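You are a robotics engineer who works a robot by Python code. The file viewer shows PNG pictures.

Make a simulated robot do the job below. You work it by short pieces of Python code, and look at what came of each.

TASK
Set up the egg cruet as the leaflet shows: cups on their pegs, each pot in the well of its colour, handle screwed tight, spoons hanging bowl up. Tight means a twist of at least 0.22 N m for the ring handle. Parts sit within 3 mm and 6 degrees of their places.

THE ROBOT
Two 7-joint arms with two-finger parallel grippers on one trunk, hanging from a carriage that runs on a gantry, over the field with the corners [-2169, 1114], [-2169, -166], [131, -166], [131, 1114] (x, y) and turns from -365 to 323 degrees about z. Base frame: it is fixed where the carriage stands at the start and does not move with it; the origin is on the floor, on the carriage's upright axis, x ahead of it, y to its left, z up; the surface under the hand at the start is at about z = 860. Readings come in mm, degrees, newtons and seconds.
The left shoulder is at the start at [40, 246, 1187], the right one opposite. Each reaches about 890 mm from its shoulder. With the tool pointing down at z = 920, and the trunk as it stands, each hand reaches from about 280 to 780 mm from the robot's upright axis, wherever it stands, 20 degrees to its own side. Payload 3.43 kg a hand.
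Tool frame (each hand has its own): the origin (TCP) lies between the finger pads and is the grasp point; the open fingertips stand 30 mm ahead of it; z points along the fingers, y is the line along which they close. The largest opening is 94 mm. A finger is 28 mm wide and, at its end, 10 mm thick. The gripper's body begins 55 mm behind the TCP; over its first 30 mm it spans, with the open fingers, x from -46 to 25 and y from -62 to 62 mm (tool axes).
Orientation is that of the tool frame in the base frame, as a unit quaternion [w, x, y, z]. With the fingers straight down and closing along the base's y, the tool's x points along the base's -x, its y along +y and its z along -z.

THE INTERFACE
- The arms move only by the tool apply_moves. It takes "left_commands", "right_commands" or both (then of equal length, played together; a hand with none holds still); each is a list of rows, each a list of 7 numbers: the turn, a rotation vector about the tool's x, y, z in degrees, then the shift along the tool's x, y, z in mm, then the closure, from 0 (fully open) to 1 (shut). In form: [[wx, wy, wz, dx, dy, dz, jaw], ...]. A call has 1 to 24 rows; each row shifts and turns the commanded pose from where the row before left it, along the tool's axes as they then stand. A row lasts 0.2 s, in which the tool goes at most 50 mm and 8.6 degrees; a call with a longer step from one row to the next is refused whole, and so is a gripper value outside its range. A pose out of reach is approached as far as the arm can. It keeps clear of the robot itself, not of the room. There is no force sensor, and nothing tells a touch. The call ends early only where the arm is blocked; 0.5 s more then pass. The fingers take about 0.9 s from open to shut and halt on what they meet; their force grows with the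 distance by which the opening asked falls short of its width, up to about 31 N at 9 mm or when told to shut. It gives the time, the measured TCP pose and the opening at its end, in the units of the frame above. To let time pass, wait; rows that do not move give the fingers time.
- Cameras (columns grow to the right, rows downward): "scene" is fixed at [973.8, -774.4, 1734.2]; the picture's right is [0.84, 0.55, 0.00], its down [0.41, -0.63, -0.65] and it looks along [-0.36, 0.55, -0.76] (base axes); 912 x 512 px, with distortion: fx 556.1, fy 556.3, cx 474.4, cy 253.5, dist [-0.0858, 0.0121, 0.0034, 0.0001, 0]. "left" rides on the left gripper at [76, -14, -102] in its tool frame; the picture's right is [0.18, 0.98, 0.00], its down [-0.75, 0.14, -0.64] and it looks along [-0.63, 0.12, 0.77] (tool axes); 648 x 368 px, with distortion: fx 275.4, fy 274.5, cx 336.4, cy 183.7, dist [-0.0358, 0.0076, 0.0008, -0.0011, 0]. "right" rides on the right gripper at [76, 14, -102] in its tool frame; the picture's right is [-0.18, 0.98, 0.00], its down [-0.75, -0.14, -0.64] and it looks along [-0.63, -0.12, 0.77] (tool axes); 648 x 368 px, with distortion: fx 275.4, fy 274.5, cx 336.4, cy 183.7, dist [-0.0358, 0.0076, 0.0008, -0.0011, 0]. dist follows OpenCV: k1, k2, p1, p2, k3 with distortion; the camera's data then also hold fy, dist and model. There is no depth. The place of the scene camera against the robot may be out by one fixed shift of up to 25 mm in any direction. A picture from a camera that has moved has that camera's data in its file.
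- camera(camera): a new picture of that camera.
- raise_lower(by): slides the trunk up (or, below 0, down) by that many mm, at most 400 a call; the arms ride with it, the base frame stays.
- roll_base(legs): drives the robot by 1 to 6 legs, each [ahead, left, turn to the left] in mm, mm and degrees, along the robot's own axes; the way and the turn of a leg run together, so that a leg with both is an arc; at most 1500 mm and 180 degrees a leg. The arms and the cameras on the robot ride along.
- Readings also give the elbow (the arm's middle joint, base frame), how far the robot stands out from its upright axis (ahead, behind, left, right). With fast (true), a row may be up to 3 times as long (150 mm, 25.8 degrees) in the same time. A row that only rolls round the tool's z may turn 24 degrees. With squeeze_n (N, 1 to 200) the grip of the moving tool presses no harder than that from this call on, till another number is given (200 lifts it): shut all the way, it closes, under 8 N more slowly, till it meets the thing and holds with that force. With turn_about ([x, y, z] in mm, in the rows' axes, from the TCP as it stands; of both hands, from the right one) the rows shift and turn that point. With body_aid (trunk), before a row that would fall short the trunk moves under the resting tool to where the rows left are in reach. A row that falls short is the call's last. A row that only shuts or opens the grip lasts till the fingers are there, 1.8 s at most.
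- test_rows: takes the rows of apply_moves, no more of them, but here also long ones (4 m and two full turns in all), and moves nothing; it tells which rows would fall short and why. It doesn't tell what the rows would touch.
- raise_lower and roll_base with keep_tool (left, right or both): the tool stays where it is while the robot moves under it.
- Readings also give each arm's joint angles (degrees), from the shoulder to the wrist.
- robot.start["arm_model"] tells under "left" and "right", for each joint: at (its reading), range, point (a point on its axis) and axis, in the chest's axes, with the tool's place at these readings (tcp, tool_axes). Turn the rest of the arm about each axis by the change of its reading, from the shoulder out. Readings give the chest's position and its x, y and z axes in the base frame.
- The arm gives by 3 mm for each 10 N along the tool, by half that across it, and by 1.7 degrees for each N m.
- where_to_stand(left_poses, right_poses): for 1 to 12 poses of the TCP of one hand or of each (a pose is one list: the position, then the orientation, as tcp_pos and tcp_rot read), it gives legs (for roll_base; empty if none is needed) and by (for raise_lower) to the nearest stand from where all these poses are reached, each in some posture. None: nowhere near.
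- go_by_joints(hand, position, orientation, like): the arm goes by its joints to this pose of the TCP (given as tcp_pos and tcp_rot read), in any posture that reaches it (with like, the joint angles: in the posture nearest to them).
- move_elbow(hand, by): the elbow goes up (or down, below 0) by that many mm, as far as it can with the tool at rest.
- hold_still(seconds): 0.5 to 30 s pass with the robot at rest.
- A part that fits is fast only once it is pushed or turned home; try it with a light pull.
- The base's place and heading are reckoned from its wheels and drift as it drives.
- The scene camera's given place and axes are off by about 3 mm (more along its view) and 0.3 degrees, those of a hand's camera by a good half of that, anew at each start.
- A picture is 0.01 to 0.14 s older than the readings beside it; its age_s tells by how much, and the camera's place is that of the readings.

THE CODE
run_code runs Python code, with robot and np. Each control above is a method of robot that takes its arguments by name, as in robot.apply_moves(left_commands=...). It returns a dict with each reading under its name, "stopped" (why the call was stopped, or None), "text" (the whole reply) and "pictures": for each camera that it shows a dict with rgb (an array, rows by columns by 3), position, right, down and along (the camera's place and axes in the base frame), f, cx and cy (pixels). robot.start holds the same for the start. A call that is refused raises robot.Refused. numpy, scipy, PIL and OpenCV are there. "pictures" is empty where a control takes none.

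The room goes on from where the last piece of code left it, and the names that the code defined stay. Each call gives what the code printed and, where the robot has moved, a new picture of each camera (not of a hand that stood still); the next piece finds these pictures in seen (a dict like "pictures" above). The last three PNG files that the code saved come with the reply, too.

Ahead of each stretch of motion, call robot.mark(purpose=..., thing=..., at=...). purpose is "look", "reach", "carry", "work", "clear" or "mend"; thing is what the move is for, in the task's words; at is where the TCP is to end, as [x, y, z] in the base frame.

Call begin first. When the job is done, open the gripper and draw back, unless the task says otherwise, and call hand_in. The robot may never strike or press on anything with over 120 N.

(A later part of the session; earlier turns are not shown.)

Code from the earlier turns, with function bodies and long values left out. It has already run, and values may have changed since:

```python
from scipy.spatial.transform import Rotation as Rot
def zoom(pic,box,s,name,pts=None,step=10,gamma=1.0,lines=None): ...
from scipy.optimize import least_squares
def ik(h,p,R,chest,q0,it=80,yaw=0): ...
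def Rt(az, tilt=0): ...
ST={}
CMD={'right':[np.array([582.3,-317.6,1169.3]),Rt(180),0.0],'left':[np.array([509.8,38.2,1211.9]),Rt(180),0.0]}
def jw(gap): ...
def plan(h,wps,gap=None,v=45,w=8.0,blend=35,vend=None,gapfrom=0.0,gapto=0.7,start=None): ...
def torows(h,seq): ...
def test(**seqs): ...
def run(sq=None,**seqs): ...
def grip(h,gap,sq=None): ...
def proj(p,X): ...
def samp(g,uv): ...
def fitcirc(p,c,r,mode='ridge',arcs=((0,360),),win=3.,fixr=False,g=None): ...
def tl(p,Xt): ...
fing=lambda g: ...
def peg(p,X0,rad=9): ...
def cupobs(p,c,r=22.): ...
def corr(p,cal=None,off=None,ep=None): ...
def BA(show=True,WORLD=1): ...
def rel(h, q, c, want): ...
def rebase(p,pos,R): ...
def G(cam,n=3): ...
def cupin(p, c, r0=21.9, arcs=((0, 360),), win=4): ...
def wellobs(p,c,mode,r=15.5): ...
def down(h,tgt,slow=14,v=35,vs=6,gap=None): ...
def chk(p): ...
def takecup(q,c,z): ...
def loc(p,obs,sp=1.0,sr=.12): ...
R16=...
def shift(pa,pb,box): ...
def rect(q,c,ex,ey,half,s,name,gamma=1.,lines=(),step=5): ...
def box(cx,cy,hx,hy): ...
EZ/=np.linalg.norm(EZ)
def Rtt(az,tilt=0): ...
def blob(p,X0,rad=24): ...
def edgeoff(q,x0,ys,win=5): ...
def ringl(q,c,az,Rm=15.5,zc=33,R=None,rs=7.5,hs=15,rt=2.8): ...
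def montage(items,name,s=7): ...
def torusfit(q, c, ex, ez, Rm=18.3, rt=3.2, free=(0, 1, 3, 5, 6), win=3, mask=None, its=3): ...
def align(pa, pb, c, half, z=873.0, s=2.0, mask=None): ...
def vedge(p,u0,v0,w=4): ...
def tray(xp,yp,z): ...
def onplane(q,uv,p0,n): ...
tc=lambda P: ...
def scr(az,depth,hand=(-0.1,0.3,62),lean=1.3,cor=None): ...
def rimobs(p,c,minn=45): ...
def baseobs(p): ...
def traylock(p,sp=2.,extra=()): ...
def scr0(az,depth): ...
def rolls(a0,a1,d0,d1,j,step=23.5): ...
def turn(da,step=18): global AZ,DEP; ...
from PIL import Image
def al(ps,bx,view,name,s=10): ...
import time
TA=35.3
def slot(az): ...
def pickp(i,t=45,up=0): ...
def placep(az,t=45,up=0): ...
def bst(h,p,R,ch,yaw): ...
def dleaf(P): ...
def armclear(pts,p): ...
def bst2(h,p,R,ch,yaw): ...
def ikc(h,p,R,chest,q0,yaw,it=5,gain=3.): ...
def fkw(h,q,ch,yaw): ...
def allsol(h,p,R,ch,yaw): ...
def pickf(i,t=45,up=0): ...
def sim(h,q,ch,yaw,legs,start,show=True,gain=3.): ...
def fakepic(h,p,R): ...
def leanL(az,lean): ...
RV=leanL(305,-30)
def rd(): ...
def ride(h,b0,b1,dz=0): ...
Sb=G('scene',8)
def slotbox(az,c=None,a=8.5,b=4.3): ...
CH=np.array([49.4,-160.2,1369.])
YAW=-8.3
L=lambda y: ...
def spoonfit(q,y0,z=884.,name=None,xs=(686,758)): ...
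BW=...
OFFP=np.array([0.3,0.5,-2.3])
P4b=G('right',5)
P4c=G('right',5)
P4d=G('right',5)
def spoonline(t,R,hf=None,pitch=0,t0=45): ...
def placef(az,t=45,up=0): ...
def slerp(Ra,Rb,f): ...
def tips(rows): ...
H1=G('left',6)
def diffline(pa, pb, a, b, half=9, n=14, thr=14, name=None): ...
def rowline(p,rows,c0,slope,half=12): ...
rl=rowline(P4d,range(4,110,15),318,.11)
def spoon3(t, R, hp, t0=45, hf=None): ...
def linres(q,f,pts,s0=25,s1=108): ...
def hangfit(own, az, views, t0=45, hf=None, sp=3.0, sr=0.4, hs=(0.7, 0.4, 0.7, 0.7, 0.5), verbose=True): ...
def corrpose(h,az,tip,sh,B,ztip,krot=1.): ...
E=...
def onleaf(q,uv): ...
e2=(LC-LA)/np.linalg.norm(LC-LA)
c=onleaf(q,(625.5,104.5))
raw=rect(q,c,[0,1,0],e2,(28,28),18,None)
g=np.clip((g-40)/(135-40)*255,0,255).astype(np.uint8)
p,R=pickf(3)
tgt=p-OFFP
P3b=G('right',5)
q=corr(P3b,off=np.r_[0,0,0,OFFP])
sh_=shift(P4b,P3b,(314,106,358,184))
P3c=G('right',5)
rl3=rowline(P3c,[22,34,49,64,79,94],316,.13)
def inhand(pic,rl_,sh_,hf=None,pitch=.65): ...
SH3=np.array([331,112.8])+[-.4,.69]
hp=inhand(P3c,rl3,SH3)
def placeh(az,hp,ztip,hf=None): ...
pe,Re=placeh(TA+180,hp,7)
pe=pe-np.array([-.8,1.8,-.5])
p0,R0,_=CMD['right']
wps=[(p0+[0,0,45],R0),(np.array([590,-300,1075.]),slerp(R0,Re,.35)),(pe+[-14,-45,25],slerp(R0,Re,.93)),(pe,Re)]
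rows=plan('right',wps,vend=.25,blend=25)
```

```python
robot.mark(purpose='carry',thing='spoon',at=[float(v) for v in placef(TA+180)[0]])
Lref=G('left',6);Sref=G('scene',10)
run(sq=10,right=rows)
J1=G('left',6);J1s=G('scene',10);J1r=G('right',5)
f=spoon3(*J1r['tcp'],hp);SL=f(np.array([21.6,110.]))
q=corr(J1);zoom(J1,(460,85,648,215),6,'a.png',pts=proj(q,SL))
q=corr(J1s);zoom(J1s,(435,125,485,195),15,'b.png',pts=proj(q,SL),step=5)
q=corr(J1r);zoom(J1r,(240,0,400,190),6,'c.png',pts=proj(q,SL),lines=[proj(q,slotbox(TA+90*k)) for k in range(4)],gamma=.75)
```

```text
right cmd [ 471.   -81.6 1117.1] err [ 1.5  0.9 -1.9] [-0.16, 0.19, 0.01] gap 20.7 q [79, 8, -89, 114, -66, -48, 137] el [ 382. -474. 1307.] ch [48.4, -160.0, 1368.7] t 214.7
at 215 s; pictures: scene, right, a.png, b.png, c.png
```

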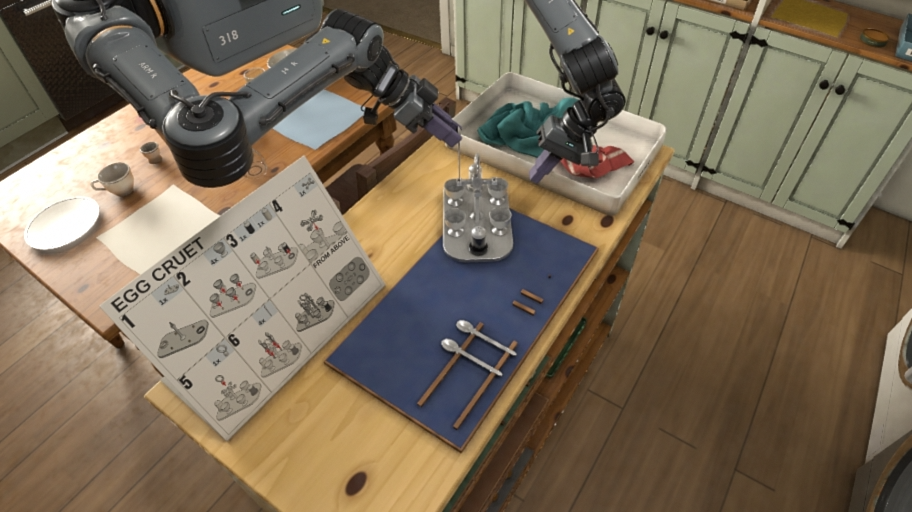

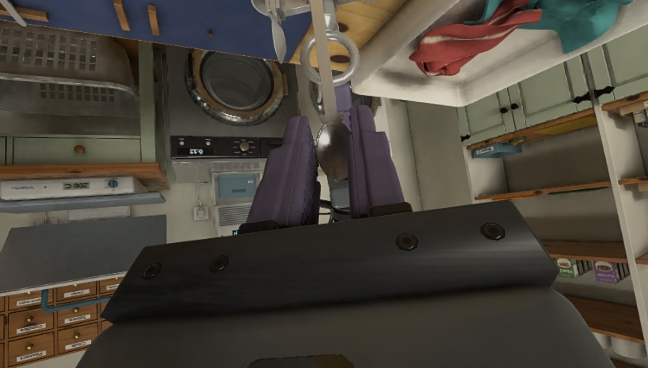

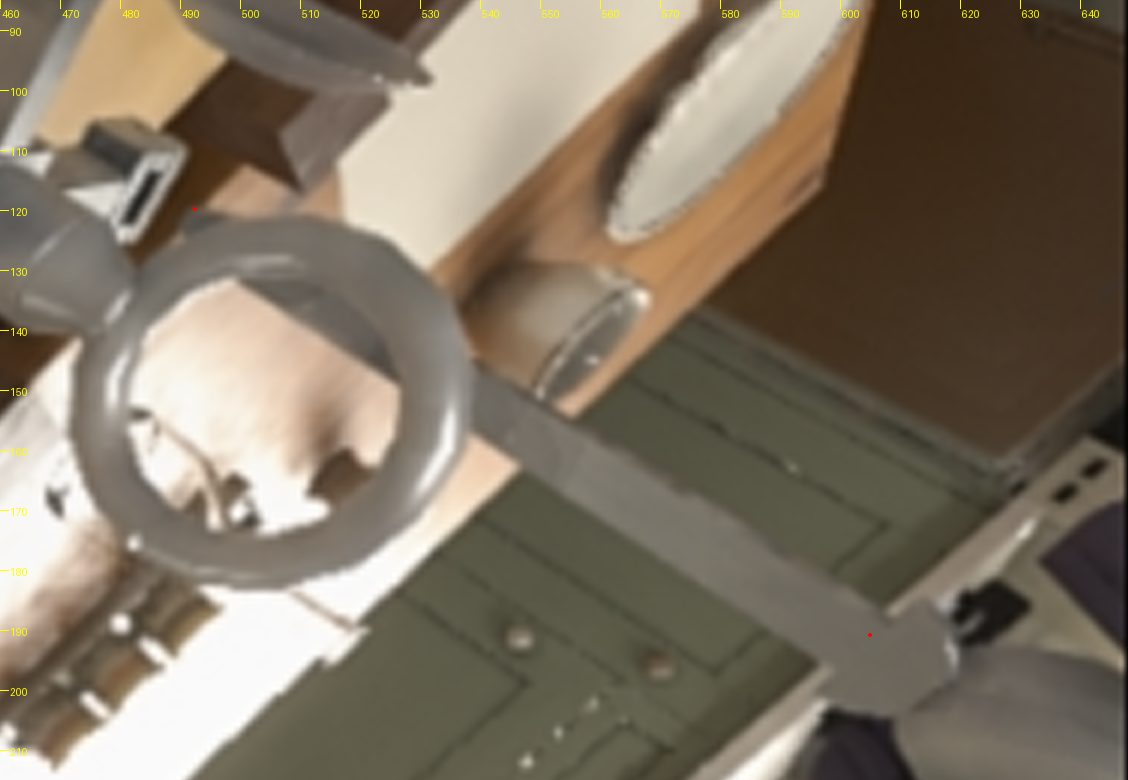

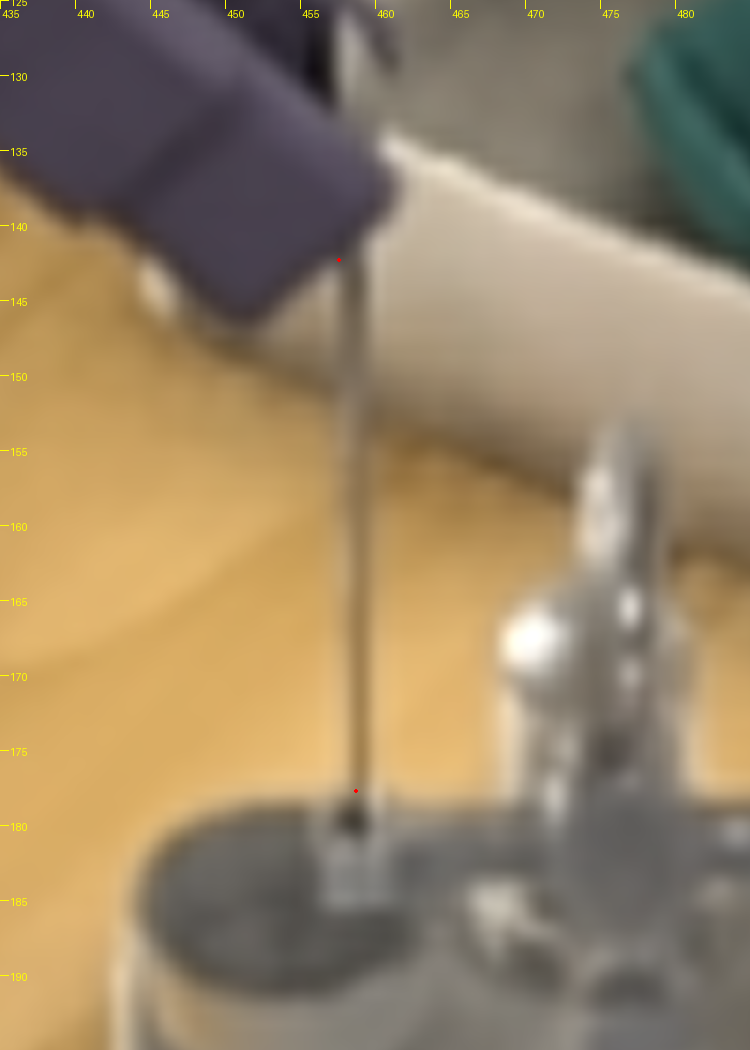

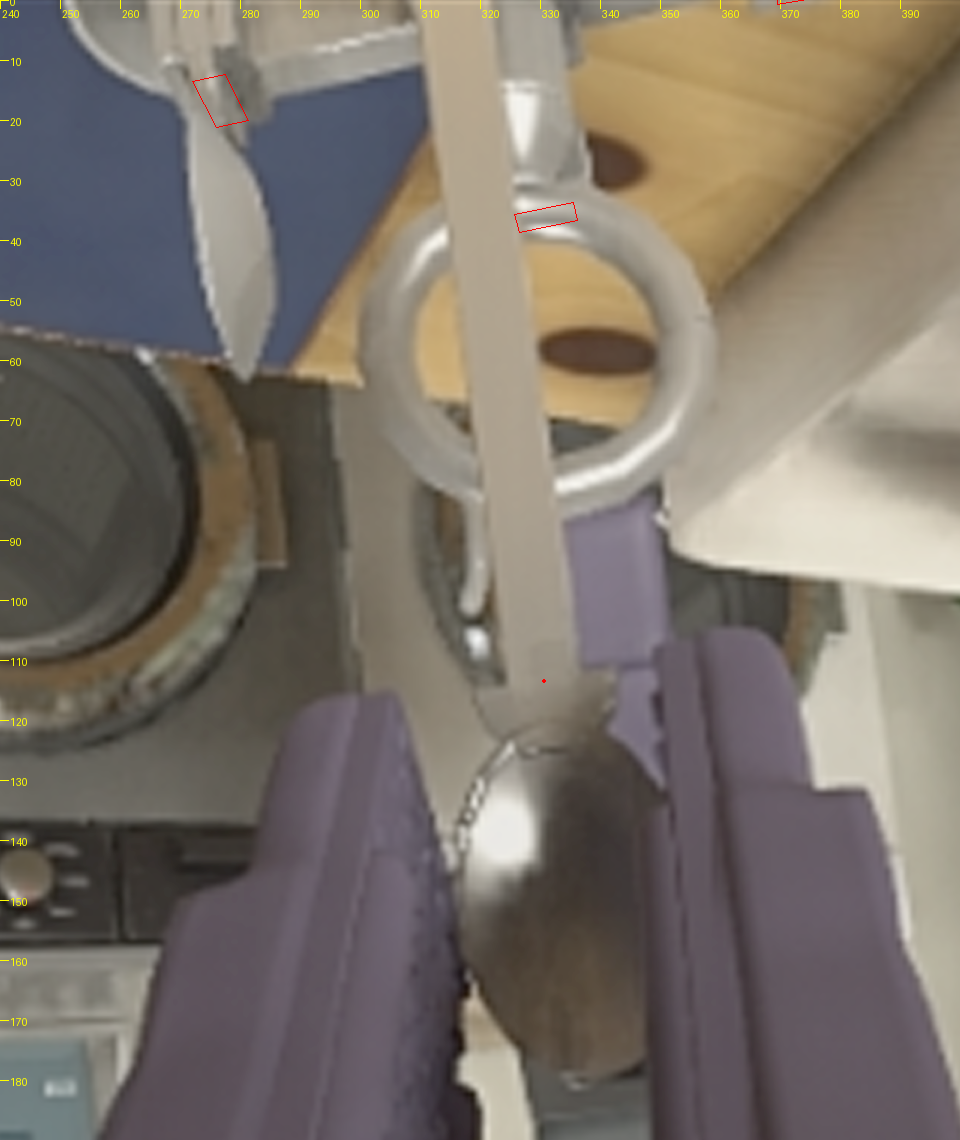

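```python
def thin(pa,pb,rows,c0,half=3.5):
    A=pa['rgb'].astype(float);B_=pb['rgb'].astype(float);out=[]
    for r in rows:
        cs=np.arange(int(round(c0))-6,int(round(c0))+7);d=(B_[r-1:r+2][:,cs]-A[r-1:r+2][:,cs]).mean(0)
        d=d-np.r_[d[:2],d[-2:]].mean(0);k=np.argmax((d**2).sum(1));v=d@(d[k]/np.linalg.norm(d[k]));w=np.clip(v,0,None)*(abs(cs-cs[k])<=2)
        out.append(((w*cs).sum()/w.sum(),r,v[k]))
    return np.array(out)
def dark(p,c,h=2):
    g=p['rgb'].astype(float).mean(2);x,y=int(round(c[0])),int(round(c[1]));a=g[y-h:y+h+1,x-h:x+h+1];w=np.clip((a.min()+np.percentile(a,70))/2+8-a,0,None);yy,xx=np.mgrid[y-h:y+h+1,x-h:x+h+1]
    return np.array([(w*xx).sum()/w.sum(),(w*yy).sum()/w.sum()])
ts=thin(Sref,J1s,range(145,177,3),458.7);print(np.round(ts,2).tolist())
SS={TA+180:dark(Sb,(458.6,179.8)),TA:dark(Sb,(493.8,179)),TA+270:dark(Sb,(477.3,191.1))};print({k:v.round(2).tolist() for k,v in SS.items()},[dark(Sref,c).round(2).tolist() for c in ((458.6,179.8),(493.8,179))],proj(corr(Sb),[slot(a) for a in SS]).round(2).tolist())
dj=diffline(Lref,J1,(543,154.5),(594,187),half=11,n=7);dj0=diffline(Lref,J1,(511,134.5),(521,141),half=11,n=2);print(dj.round(1).tolist(),dj0.round(1).tolist())
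sl=shift(H1,Lref,(415,110,445,140));print(sl)
zoom(J1,(470,100,530,150),16,'a.png',step=5);zoom(J1,(580,165,640,215),16,'b.png',step=5)
```

```text
[[453.38, 145.0, 60.13], [458.44, 148.0, 46.74], [458.28, 151.0, 16.53], [459.39, 154.0, 29.28], [458.86, 157.0, 35.39], [458.87, 160.0, 46.15], [459.06, 163.0, 53.48], [458.91, 166.0, 68.65], [458.92, 169.0, 90.1], [458.96, 172.0, 99.94], [458.96, 175.0, 102.32]]
{215.3: [458.62, 179.75], 35.3: [493.79, 179.08], 305.3: [477.18, 191.09]} [[458.7, 179.81], [493.78, 179.03]] [[459.03, 179.89], [494.26, 178.9], [477.37, 191.11]]
[[543.3, 154.1, 10.2], [552.0, 159.2, 11.5], [560.3, 164.8, 11.5], [568.7, 170.5, 11.0], [577.5, 175.4, 12.3], [585.6, 181.4, 11.2], [594.6, 186.0, 12.9]] [[510.6, 135.1, 6.7], [520.5, 141.7, 6.5]]
[0.25, -0.37, 0.99]
at 215 s; pictures: a.png, b.png
```

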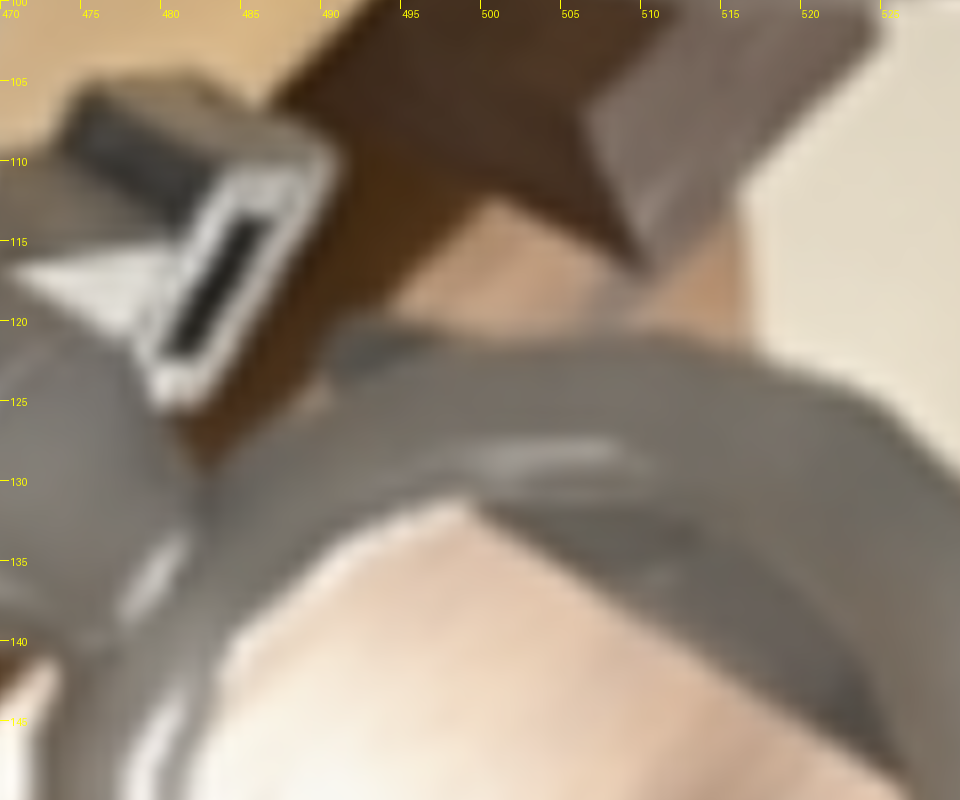

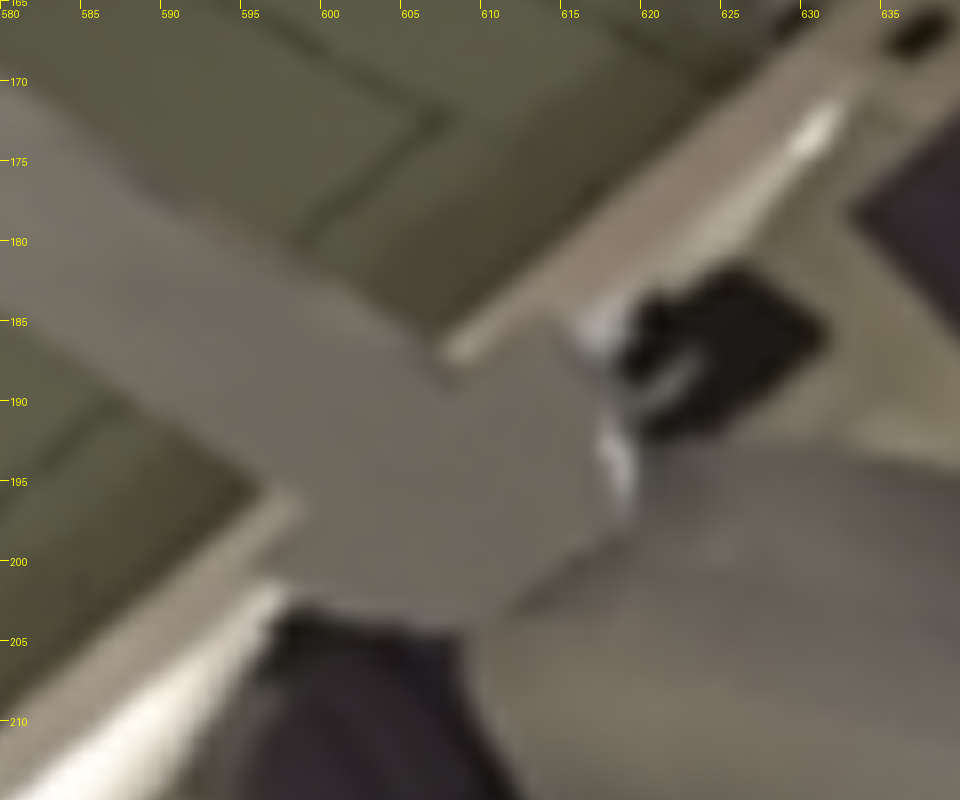

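```python
LS2={TA:np.array((423.5,125.5))+[.25,-.37],TA+180:(483.5,117.8),TA+90:np.array((436.2,159.1))+[.25,-.37],TA+270:np.array((479,75.9))+[.2,-.3]}
vs=[(J1,dict(slots=LS2,tip=(490.8,121.9),sh=(604.2,192.8),line=dj)),(J1s,dict(slots={a:v for a,v in SS.items()},line=ts[[1,4,5,6,7,8,9,10]],sg=.12)),(J1r,dict(sh=SH3,line=rl3))]
tip,sh,B,xx=hangfit(J1r,TA+180,vs)
```

```text
own off [0.21, 0.06, 0.0, 1.75, 1.63, 0.49] in hand [-0.06, -0.07, 0.07, 0.12, 0.07] others [-0.24, -0.35, 0.18, -0.69, 0.01, 0.42, 0.13, -0.18, 0.02, 0.08, -0.25, 0.12]
res [-0.8, 1.2, -0.9, -0.1, 0.3, -0.2, 1.2, -0.7, 1.0, -0.1, -0.1, -0.7, 0.3, 0.8, 0.3, -0.5, 0.5, -0.9, 0.8, 0.4, 1.0, 0.8, -1.3, -1.5, 0.2, 0.6, -0.6, -0.3, -1.0, 0.1, 0.3, 0.5, 0.8, 0.0, 0.0, -0.0, -0.3, -0.1, 0.3, 0.1, -0.1]
tip r,t,z [-1.18, 1.03, 8.05] sd [0.3, 0.34, 0.38] shoulder [-1.88, 1.53, 96.45]
at 215 s; pictures: none, as the robot has not moved
```

```python
pn,Rn_=corrpose('right',TA+180,tip+[.15,0,0],sh+[.15,0,0],B,1.3);print(pn-CMD['right'][0])
run(right=plan('right',[(pn,Rn_)],v=5,w=2))
J2=G('left',6);J2s=G('scene',12);J2r=G('right',5)
ts2=thin(Sref,J2s,range(160,177,2),458.7);print(np.round(ts2,2).tolist(),dark(J2s,(493.8,179)))
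dj2=diffline(Lref,J2,(543,153.5),(586,181),half=11,n=6);print(dj2.round(1).tolist())
ssh=shift(J1,J2,(594,183,618,206));print(ssh)
zoom(J2,(470,100,530,150),16,'a.png',step=5);zoom(J2s,(445,155,475,195),20,'b.png',step=5);zoom(J2,(570,160,630,210),16,'c.png',step=5)
```

```text
[-2.5  0.2 -7. ]
right cmd [ 468.5  -81.4 1110.2] err [ 0.2  0.8 -2. ] [0.17, 0.28, 0.24] gap 20.7 q [78, 9, -90, 114, -64, -49, 136] el [ 377. -480. 1299.] ch [48.3, -160.0, 1368.7] t 215.8
[[457.96, 160.0, 58.09], [457.98, 162.0, 64.06], [458.04, 164.0, 65.71], [458.06, 166.0, 69.14], [458.11, 168.0, 85.18], [458.16, 170.0, 96.35], [458.26, 172.0, 104.83], [458.33, 174.0, 110.38], [458.33, 176.0, 103.96]] [493.8 179. ]
[[542.3, 154.6, 10.7], [550.8, 160.2, 11.0], [559.6, 165.5, 11.6], [567.9, 171.3, 11.0], [576.6, 176.8, 11.1]]
Traceback (most recent call last):
  File "code129", line 6, in <module>
    ssh=shift(J1,J2,(594,183,618,206));print(ssh)
  File "code35", line 5, in shift
    cc,W=cv2.findTransformECC(a[y0:y1,x0:x1].copy(),b,W,cv2.MOTION_TRANSLATION,(3,100,1e-6),None,1);return np.round([W[0,2]-x0,W[1,2]-y0,cc],2).tolist()
         ~~~~~~~~~~~~~~~~~~~~^^^^^^^^^^^^^^^^^^^^^^^^^^^^^^^^^^^^^^^^^^^^^^^^^^^^^^^^^^^^^^^^^^^^^^
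cv2.error: OpenCV(4.12.0) /io/opencv/modules/video/src/ecc.cpp:589: error: (-7:Iterations do not converge) The algorithm stopped before its convergence. The correlation is going to be minimized. Images may be uncorrelated or non-overlapped in function 'findTransformECC'
at 216 s; pictures: scene, right
```

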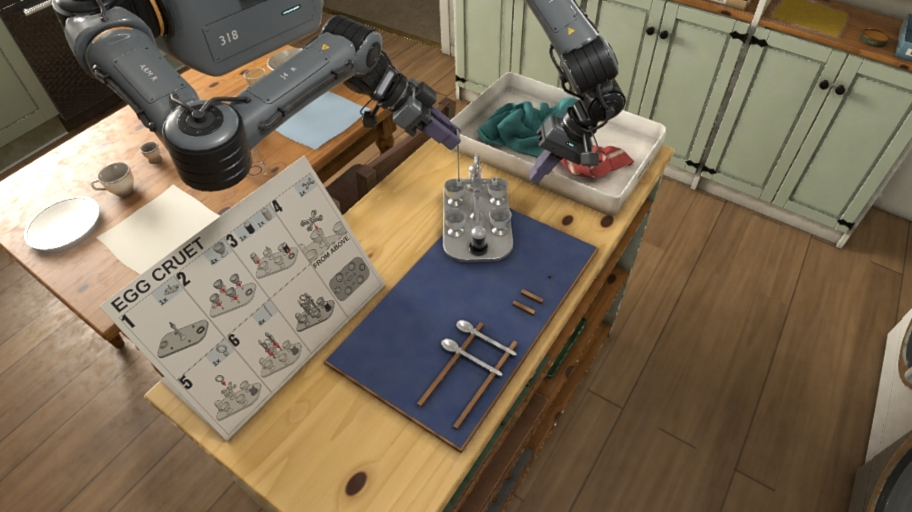

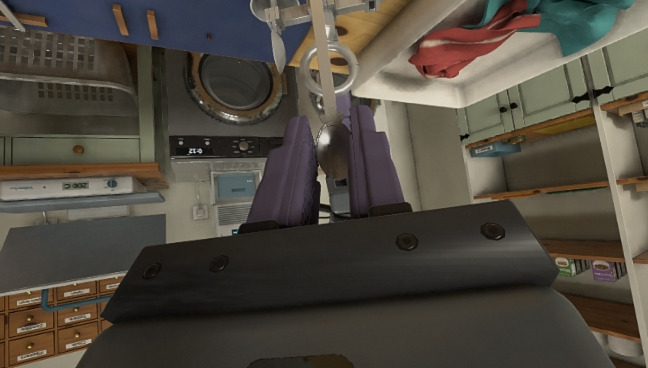

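```python
zoom(J2,(470,100,530,150),16,'a.png',step=5);zoom(J2s,(445,155,475,195),20,'b.png',step=5);zoom(J2,(570,160,630,210),16,'c.png',step=5)
```

```text
at 216 s; pictures: a.png, b.png, c.png
```

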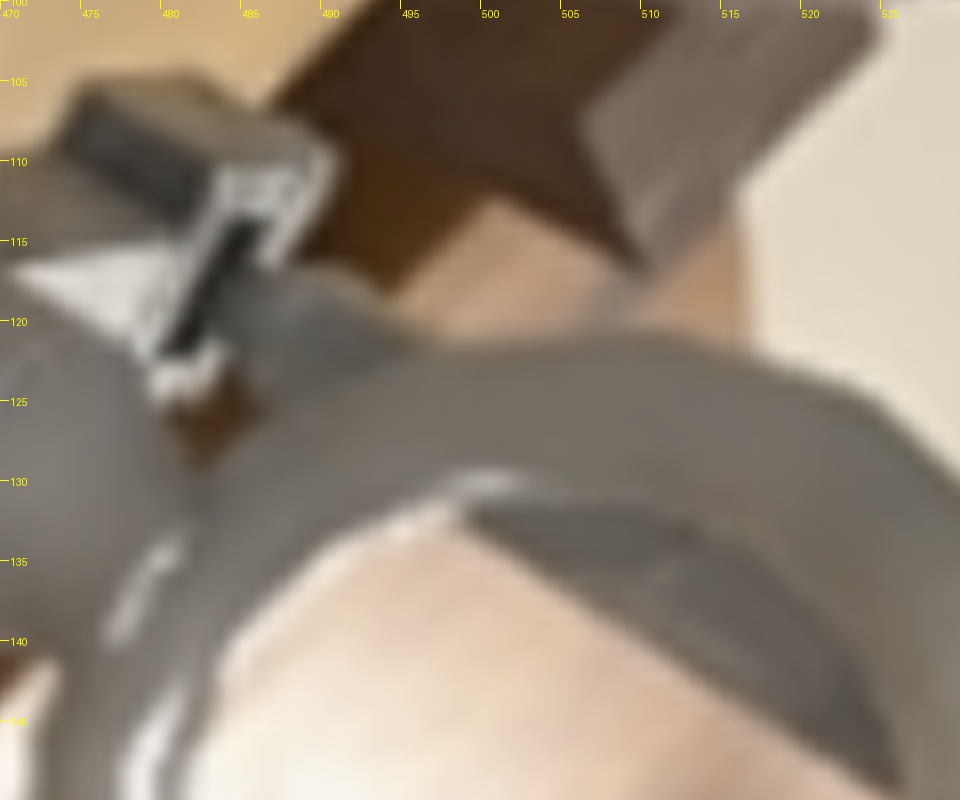

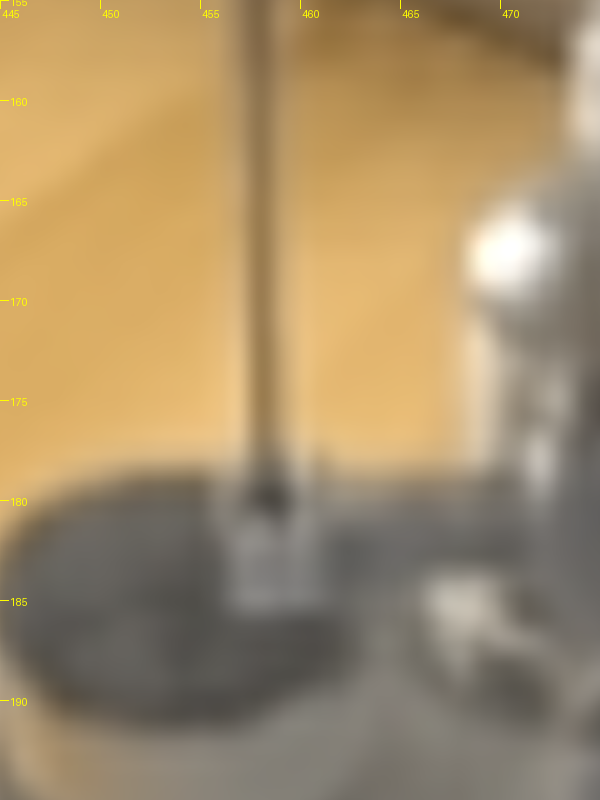

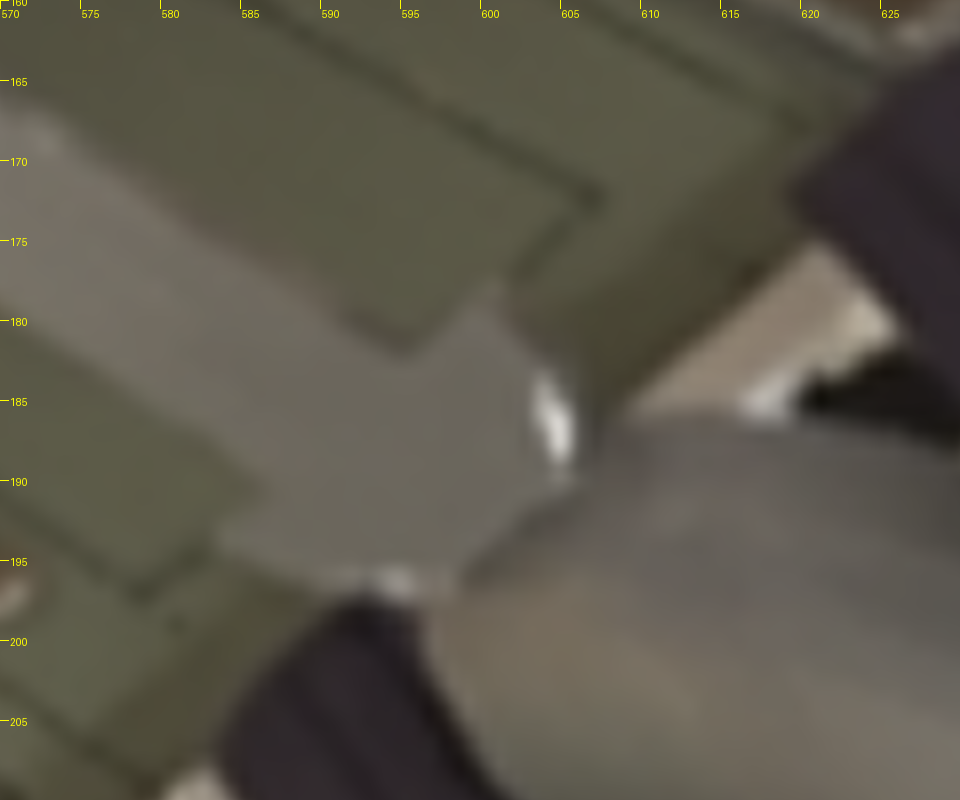

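```python
p0=CMD['right'][0].copy()
run(right=[(p0+B@np.array([-.1,0,-1.5]),Rn_,1.0),(p0+B@np.array([-.25,0,-3.5]),Rn_,1.0)])
J3=G('left',6);J3s=G('scene',12);J3r=G('right',5)
ts3=thin(Sref,J3s,range(160,177,2),458.7);print(np.round(ts3[:,0],2).tolist())
print('carrier',shift(Lref,J3,(415,110,445,140)),'in hand',shift(J2r,J3r,(318,125,348,178)))
zoom(J3,(470,100,530,150),14,'a.png',step=5);zoom(J3,(570,160,630,210),14,'c.png',step=5)
```

```text
right cmd [ 468.7  -81.3 1106.7] err [-0.5  0.6 -1.2] [0.24, 0.35, 0.01] gap 20.7 q [78, 9, -90, 114, -64, -49, 136] el [ 380. -480. 1296.] ch [48.3, -159.9, 1368.7] t 216.5
[458.03, 458.05, 458.05, 458.09, 458.13, 458.2, 458.33, 458.34, 458.37]
carrier [0.03, -0.05, 1.0] in hand [0.1, 0.01, 1.0]
at 217 s; pictures: scene, right, a.png, c.png
```

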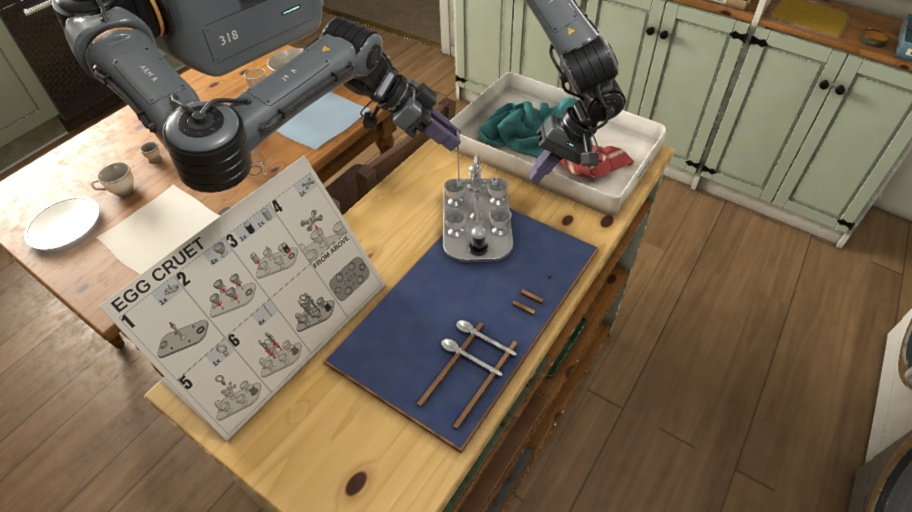

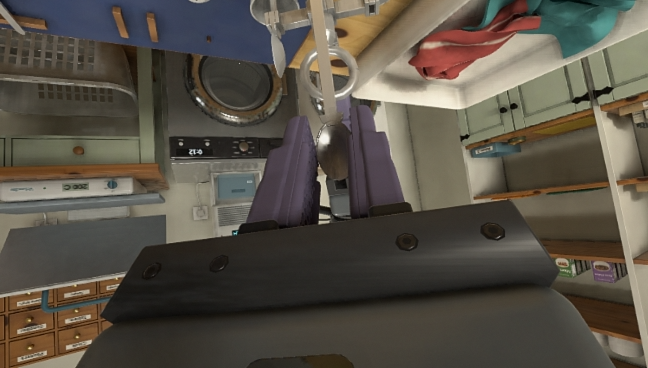

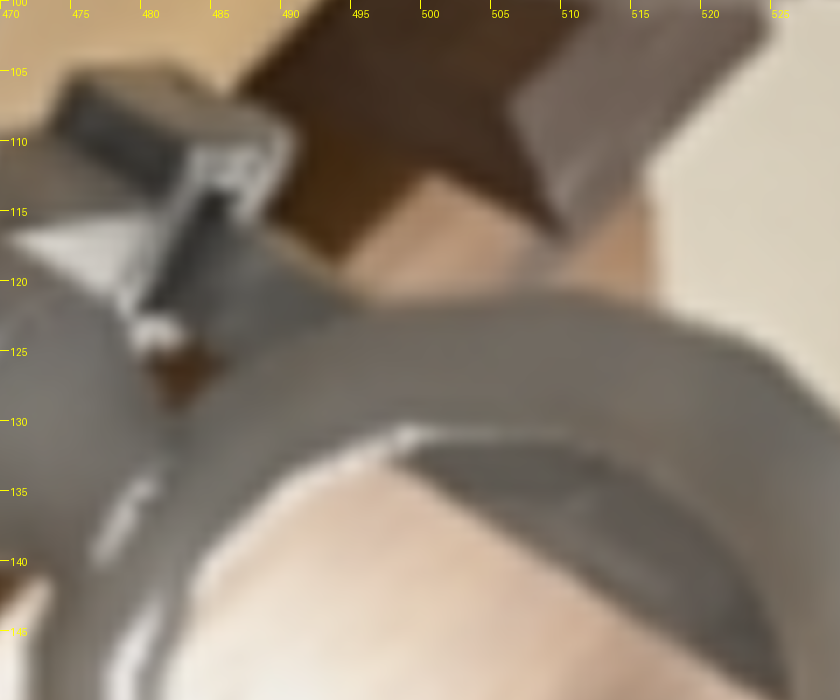

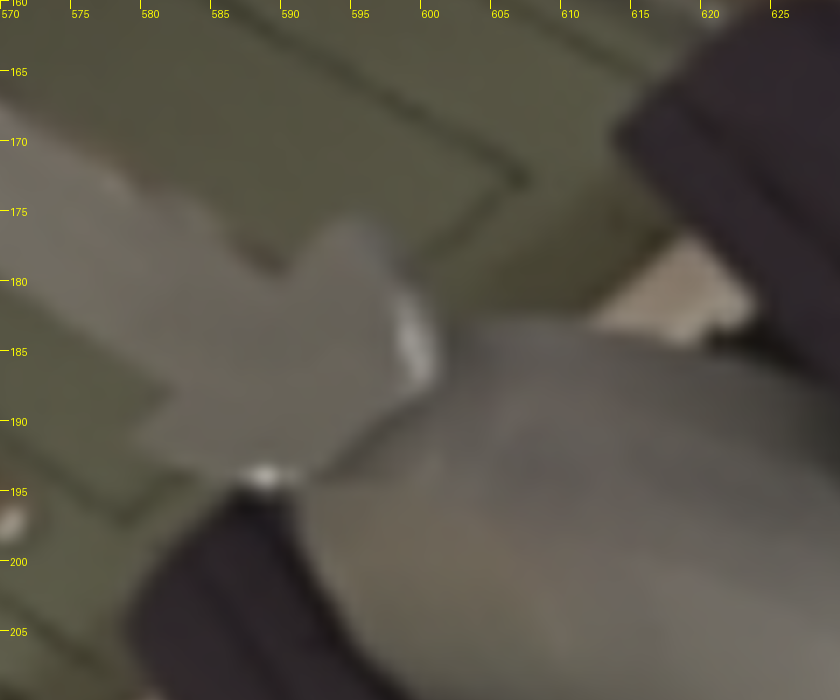

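```python
p0=CMD['right'][0].copy()
run(right=[(p0-EZ*d,Rn_,1.0) for d in (2.5,7,14,24,37,50,62,72,79,83,85)])
J4=G('left',6);J4r=G('right',5)
print('carrier',shift(Lref,J4,(415,110,445,140)))
zoom(J4r,(260,40,410,190),6,'b.png',gamma=.75)
```

```text
right cmd [ 469.7  -82.4 1021.7] err [-0.5  0.2 -2.1] [0.24, 0.35, 0.01] gap 20.7 q [73, 11, -102, 109, -40, -53, 119] el [ 366. -489. 1265.] ch [48.7, -160.2, 1366.9] t 219.0
carrier [-0.15, -0.04, 0.99]
at 219 s; pictures: scene, right, b.png
```

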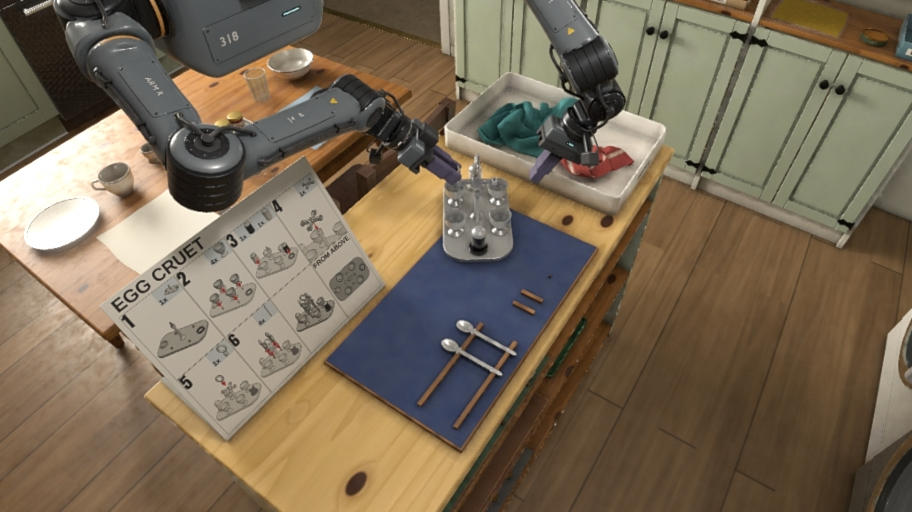

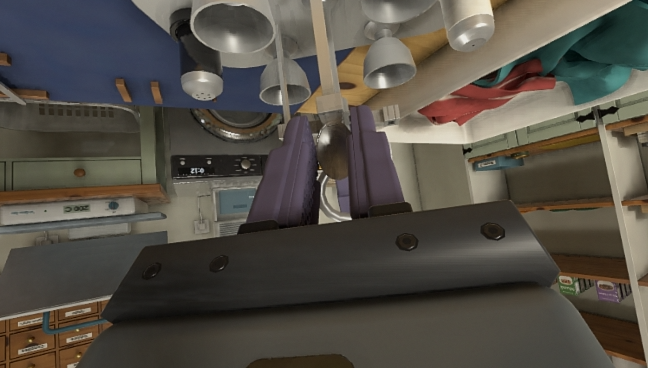

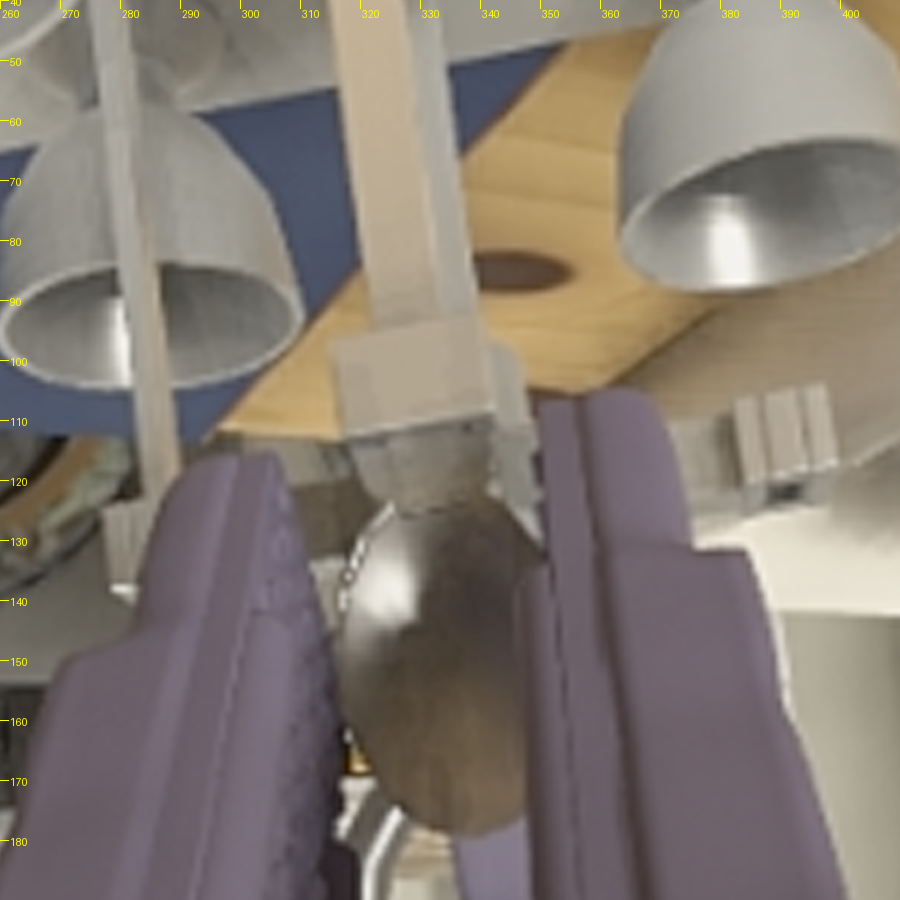

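```python
HU=np.array([8.3-1.4,0.4,23.6])
def pickp(i,t=45,up=0):
    R=Rt(180,-t);return BW[i]-R@HU+[0,0,up],R
def placep(az,t=45,up=0):
    R=Rtt(az+180,90-t);return slot(az)+EZ*(21.6+up)-R@HU,R
def marg(p,R,ch,yaw,q0):
    r=ik('left',p,R,np.array(ch,float),q0,it=30,yaw=yaw);return r[2] if r[1]<1 else -1
qa=[70,-10,-110,50,-40,-40,-20];qb=[95,30,-120,65,-70,58,-17];qc=[65,-5,-100,50,-35,-50,130];qd=[90,75,-110,130,-25,-13,-100]
t0=time.time();out=[]
for x in (0,50,100):
  for y in (-160,):
    for z in (1370,1460):
      for yaw in (-8,-14,-20):
        ch=(x,y,z);m=[marg(*pickf(1),ch,yaw,qa),marg(*pickf(2),ch,yaw,qa),marg(*placef(TA,up=97),ch,yaw,qb),marg(*placef(TA),ch,yaw,qb),marg(*pickp(1),ch,yaw,qc),marg(*pickp(2),ch,yaw,qc),marg(*placep(TA+90,up=97),ch,yaw,qd),marg(*placep(TA+90),ch,yaw,qd)]
        print(ch,yaw,'f1 f2 35u 35 | u1 u2 125u 125',np.round(m).astype(int).tolist())
for ch,yaw in [((50,-60,1370),-14),((50,40,1370),-14),((50,-60,1460),-14),((50,-160,1370),0),((50,-160,1460),0)]:
    print(ch,yaw,[round(marg(*a,ch,yaw,b)) for a,b in [(placef(TA,up=97),qb),(placef(TA),qb),(placep(TA+90,up=97),qd),(placep(TA+90),qd)]])
print(time.time()-t0)
```

```text
(0, -160, 1370) -8 f1 f2 35u 35 | u1 u2 125u 125 [14, 5, 3, 4, 17, 5, 15, 23]
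(0, -160, 1370) -14 f1 f2 35u 35 | u1 u2 125u 125 [22, 13, 7, 11, 26, 16, 11, 19]
(0, -160, 1370) -20 f1 f2 35u 35 | u1 u2 125u 125 [30, 22, 10, 15, 35, 26, 7, 16]
(0, -160, 1460) -8 f1 f2 35u 35 | u1 u2 125u 125 [-1, -1, 4, -1, -1, -1, 22, 34]
(0, -160, 1460) -14 f1 f2 35u 35 | u1 u2 125u 125 [13, -1, 11, 8, 14, -1, 18, 31]
(0, -160, 1460) -20 f1 f2 35u 35 | u1 u2 125u 125 [22, 10, 15, 16, 25, 10, 15, 28]
(50, -160, 1370) -8 f1 f2 35u 35 | u1 u2 125u 125 [18, 10, 15, 18, 21, 12, 6, 15]
(50, -160, 1370) -14 f1 f2 35u 35 | u1 u2 125u 125 [25, 17, 17, 21, 29, 20, 2, 12]
(50, -160, 1370) -20 f1 f2 35u 35 | u1 u2 125u 125 [32, 24, 15, 20, 37, 29, -1, 9]
(50, -160, 1460) -8 f1 f2 35u 35 | u1 u2 125u 125 [10, -1, 18, 16, 12, -1, 14, 27]
(50, -160, 1460) -14 f1 f2 35u 35 | u1 u2 125u 125 [18, 9, 20, 22, 21, 9, 11, 24]
(50, -160, 1460) -20 f1 f2 35u 35 | u1 u2 125u 125 [26, 17, 19, 24, 30, 20, 8, 21]
(100, -160, 1370) -8 f1 f2 35u 35 | u1 u2 125u 125 [20, 12, 20, 22, 24, 15, -1, 8]
(100, -160, 1370) -14 f1 f2 35u 35 | u1 u2 125u 125 [26, 18, 18, 22, 31, 23, -1, 5]
(100, -160, 1370) -20 f1 f2 35u 35 | u1 u2 125u 125 [24, 25, 14, 20, 36, 30, -1, 2]
(100, -160, 1460) -8 f1 f2 35u 35 | u1 u2 125u 125 [15, 6, 22, 25, 17, 7, 7, 20]
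(100, -160, 1460) -14 f1 f2 35u 35 | u1 u2 125u 125 [21, 13, 21, 25, 25, 15, 4, 18]
(100, -160, 1460) -20 f1 f2 35u 35 | u1 u2 125u 125 [27, 19, 20, 26, 32, 23, 1, 16]
(50, -60, 1370) -14 [23, 25, 3, 12]
(50, 40, 1370) -14 [26, 28, 9, 18]
(50, -60, 1460) -14 [25, 26, 11, 24]
(50, -160, 1370) 0 [10, 10, 12, 20]
(50, -160, 1460) 0 [10, 3, 19, 32]
4.076831102371216
at 219 s; pictures: none, as the robot has not moved
```

```python
def coarse(h,wps):
    return [(np.array(p,float),R,0.6) for p,R in wps]
qL=np.array(ST['r']['left_joint angles'])
for i,j in ((1,2),(2,1)):
    legs=[('f',[(np.array([665,-110,1075.]),slerp(RV,Rt(0,45),.45)),pickf(i,up=90),pickf(i)]),
      ('35u',[pickf(i,up=70),(np.array([655,-160,1110.]),slerp(Rt(0,45),placef(TA)[1],.5)),placef(TA,up=97)]),('35',[placef(TA)]),
      ('u',[placef(TA,up=40),(np.array([660,-130,1080.]),slerp(placef(TA)[1],Rt(180,-45),.5)),pickp(j,up=90),pickp(j)]),
      ('125u',[pickp(j,up=70),(np.array([620,-250,1130.]),Rt(110,-10)),(np.array([560,-100,1210.]),Rt(20,10)),placep(TA+90,up=97)]),('125',[placep(TA+90)])]
    print(i,j);sim('left',qL,CH,YAW,legs,CMD['left'],gain=5)
    wp=[w for _,l in legs for w in l]
    print(robot.test_rows(left_commands=torows('left',coarse('left',wp[:11])))['text'][:700])
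p0,R0,_=CMD['right'];pb=p0-R0[:,2]*45;PK=np.array([500,-590,1230.]);RK=Rt(-100,0)
wr=[(pb,R0),(np.array([440,-260,1200.]),slerp(R0,RK,.5)),(PK,RK)]
sim('right',np.array(ST['r']['right_joint angles']),CH,YAW,[('park',wr)],CMD['right'],gain=5)
r=test(right=plan('right',wr))
```

```text
1 2
  f: n14 margin 13 err 0.0 leaf 133 q [72, -10, -117, 54, -47, -44, -20] el [ 419.  -50. 1255.] wr [ 511. -301. 1040.]
  35u: n15 margin 1 err 0.0 leaf 142 q [102, 33, -122, 71, -79, 62, -15] el [ 441.  193. 1413.] wr [ 673.   68. 1253.]
  35: n4 margin 9 err 0.0 leaf 334 q [93, 29, -127, 65, -66, 61, -12] el [ 451.  174. 1365.] wr [ 674.   67. 1156.]
  u: n22 margin 12 err 0.0 leaf 132 q [58, -11, -92, 46, -27, -59, 119] el [ 385.  -54. 1194.] wr [ 510. -350. 1039.]
  125u: n34 margin 0 err 14.0 leaf 141 q [112, 84, -130, 138, -29, -12, -94] el [ 236.  399. 1374.] wr [ 406.  113. 1250.]
  125: n4 margin 7 err 0.0 leaf 316 q [92, 76, -131, 129, -10, -16, -107] el [ 274.  383. 1352.] wr [ 407.  112. 1153.]
left hand would fall short: row 11 (row 11: the arm would meet the other arm; short by 64.0 mm and 0.0 degrees; the last pose is in reach with the trunk moved by -100.0 mm; with body_aid the robot looks for a place from which the rows are in reach)
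2 1
  f: n14 margin 4 err 0.0 leaf 133 q [68, -19, -115, 38, -45, -41, -26] el [ 386.  -99. 1242.] wr [ 511. -349. 1040.]
  35u: n15 margin 0 err 2.7 leaf 142 q [102, 33, -122, 71, -80, 62, -15] el [ 441.  193. 1413.] wr [ 673.   68. 1253.]
  35: n4 margin 9 err 0.0 leaf 334 q [93, 29, -127, 65, -66, 61, -12] el [ 451.  174. 1365.] wr [ 674.   67. 1156.]
  u: n22 margin 17 err 0.0 leaf 132 q [58, -1, -92, 59, -30, -62, 123] el [ 403.    1. 1189.] wr [ 510. -302. 1039.]
  125u: n34 margin 0 err 9.2 leaf 141 q [112, 84, -130, 138, -29, -12, -94] el [ 236.  399. 1374.] wr [ 406.  113. 1250.]
  125: n4 margin 7 err 0.0 leaf 316 q [92, 76, -131, 129, -10, -16, -107] el [ 274.  383. 1352.] wr [ 407.  112. 1153.]
left hand would fall short: row 2, 3, 4, 5, 6, 7, 8, 9, 10 (row 2: the arm would meet the other arm; short by 8.0 mm and 1.0 degrees; the last pose is in reach with the trunk moved by -100.0 mm; with body_aid the robot looks for a place from which the rows are in reach)
  park: n15 margin 1 err 0.0 leaf 124 q [130, 47, -128, 94, -82, 25, 41] el [ 220. -669. 1514.] wr [ 500. -590. 1420.]
TEST 15 rows: every row is in reach
at 219 s; pictures: scene
```

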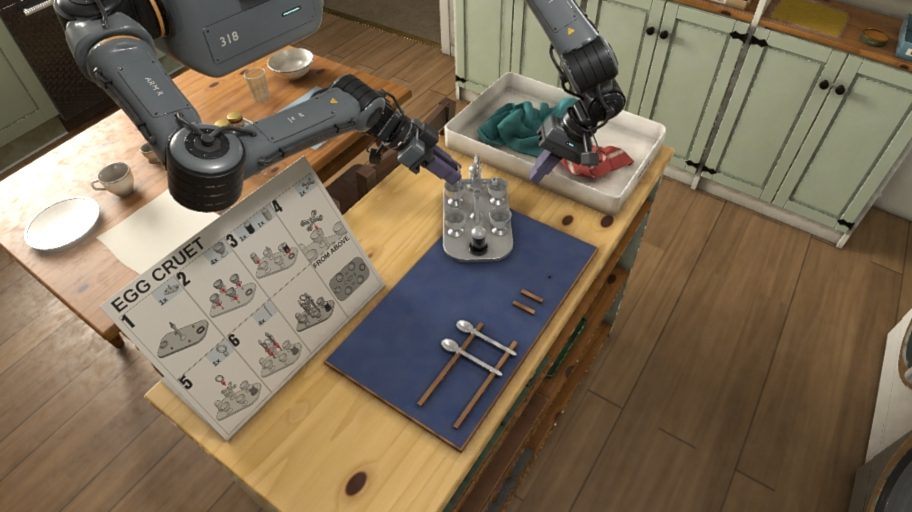

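```python
PK=np.array([570,-590,1160.]);RK=Rt(190,-40)
wr=[(pb,R0),(np.array([490,-250,1140.]),slerp(R0,RK,.3)),(PK,RK)]
sim('right',np.array(ST['r']['right_joint angles']),CH,YAW,[('park',wr)],CMD['right'],gain=5)
rowsR=plan('right',wr,start=(p0,R0,jw(34)),blend=22)
pe,Re=pickf(1,up=40);pe=pe-[-1.4,1.0,-1.5]
wl=[(np.array([672,-90,1070.]),slerp(RV,Re,.4)),(pe+[6,20,55],slerp(RV,Re,.9)),(pe,Re)]
rowsL=plan('left',wl,gap=36)
sim('left',qL,CH,YAW,[('f',wl)],CMD['left'],gain=5)
rowsL=[tuple(CMD['left'])]*8+rowsL
print(len(rowsR),len(rowsL))
for k in range(len(rowsL)):
    a=rowsR[min(k,len(rowsR)-1)];b=rowsL[k];print(k,np.round(a[0]),np.round(a[0]+a[1]@[76,14,-102]),'|',np.round(b[0]),np.round(b[0]+b[1]@[0,0,30]),np.round(b[0]+b[1]@[76,-14,-102]))
r=test(right=rowsR,left=rowsL)
```

```text
park: n15 margin 15 err 0.0 leaf 123 q [85, 72, -85, 108, -52, -12, 103] el [ 141. -738. 1361.] wr [ 450. -611. 1306.]
  f: n13 margin 15 err 0.0 leaf 154 q [76, -8, -113, 60, -53, -45, -17] el [ 431.  -41. 1279.] wr [ 512. -302. 1082.]
15 21
0 [ 459.  -90. 1034.] [ 348. -150. 1053.] | [ 630.   22. 1020.] [618.  13. 994.] [ 725.   -4. 1101.]
1 [ 448. -114. 1061.] [ 336. -173. 1080.] | [ 630.   22. 1020.] [618.  13. 994.] [ 725.   -4. 1101.]
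2 [ 459. -149. 1082.] [ 345. -205. 1101.] | [ 630.   22. 1020.] [618.  13. 994.] [ 725.   -4. 1101.]
3 [ 470. -185. 1102.] [ 355. -237. 1122.] | [ 630.   22. 1020.] [618.  13. 994.] [ 725.   -4. 1101.]
4 [ 481. -220. 1123.] [ 364. -269. 1144.] | [ 630.   22. 1020.] [618.  13. 994.] [ 725.   -4. 1101.]
5 [ 492. -258. 1139.] [ 374. -303. 1161.] | [ 630.   22. 1020.] [618.  13. 994.] [ 725.   -4. 1101.]
6 [ 501. -299. 1143.] [ 382. -339. 1165.] | [ 630.   22. 1020.] [618.  13. 994.] [ 725.   -4. 1101.]
7 [ 511. -340. 1145.] [ 391. -376. 1169.] | [ 630.   22. 1020.] [618.  13. 994.] [ 725.   -4. 1101.]
8 [ 521. -381. 1148.] [ 399. -413. 1172.] | [ 634.   11. 1025.] [623.   2. 998.] [ 727.  -11. 1109.]
9 [ 531. -423. 1150.] [ 408. -449. 1176.] | [ 643.  -12. 1035.] [ 635.  -21. 1008.] [ 731.  -27. 1127.]
10 [ 540. -464. 1153.] [ 417. -486. 1179.] | [ 652.  -37. 1046.] [ 647.  -47. 1018.] [ 733.  -44. 1145.]
11 [ 550. -505. 1155.] [ 426. -523. 1182.] | [ 661.  -62. 1057.] [ 660.  -72. 1029.] [ 734.  -62. 1163.]
12 [ 560. -547. 1157.] [ 436. -559. 1186.] | [ 668.  -88. 1064.] [ 670.  -98. 1035.] [ 731.  -83. 1175.]
13 [ 567. -577. 1159.] [ 443. -586. 1188.] | [ 669. -119. 1060.] [ 674. -129. 1032.] [ 722. -110. 1176.]
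14 [ 570. -590. 1160.] [ 446. -598. 1189.] | [ 666. -154. 1048.] [ 674. -162. 1020.] [ 707. -140. 1168.]
15 [ 570. -590. 1160.] [ 446. -598. 1189.] | [ 662. -188. 1036.] [ 674. -195. 1009.] [ 692. -172. 1159.]
16 [ 570. -590. 1160.] [ 446. -598. 1189.] | [ 659. -222. 1024.] [ 673. -228.  998.] [ 676. -205. 1149.]
17 [ 570. -590. 1160.] [ 446. -598. 1189.] | [ 655. -256. 1011.] [ 672. -260.  987.] [ 660. -239. 1138.]
18 [ 570. -590. 1160.] [ 446. -598. 1189.] | [ 651. -285.  987.] [ 671. -287.  965.] [ 643. -269. 1114.]
19 [ 570. -590. 1160.] [ 446. -598. 1189.] | [ 648. -297.  960.] [ 669. -298.  938.] [ 633. -283. 1086.]
20 [ 570. -590. 1160.] [ 446. -598. 1189.] | [ 647. -302.  948.] [ 668. -302.  926.] [ 628. -288. 1073.]
TEST 21 rows: every row is in reach
at 219 s; pictures: scene
```

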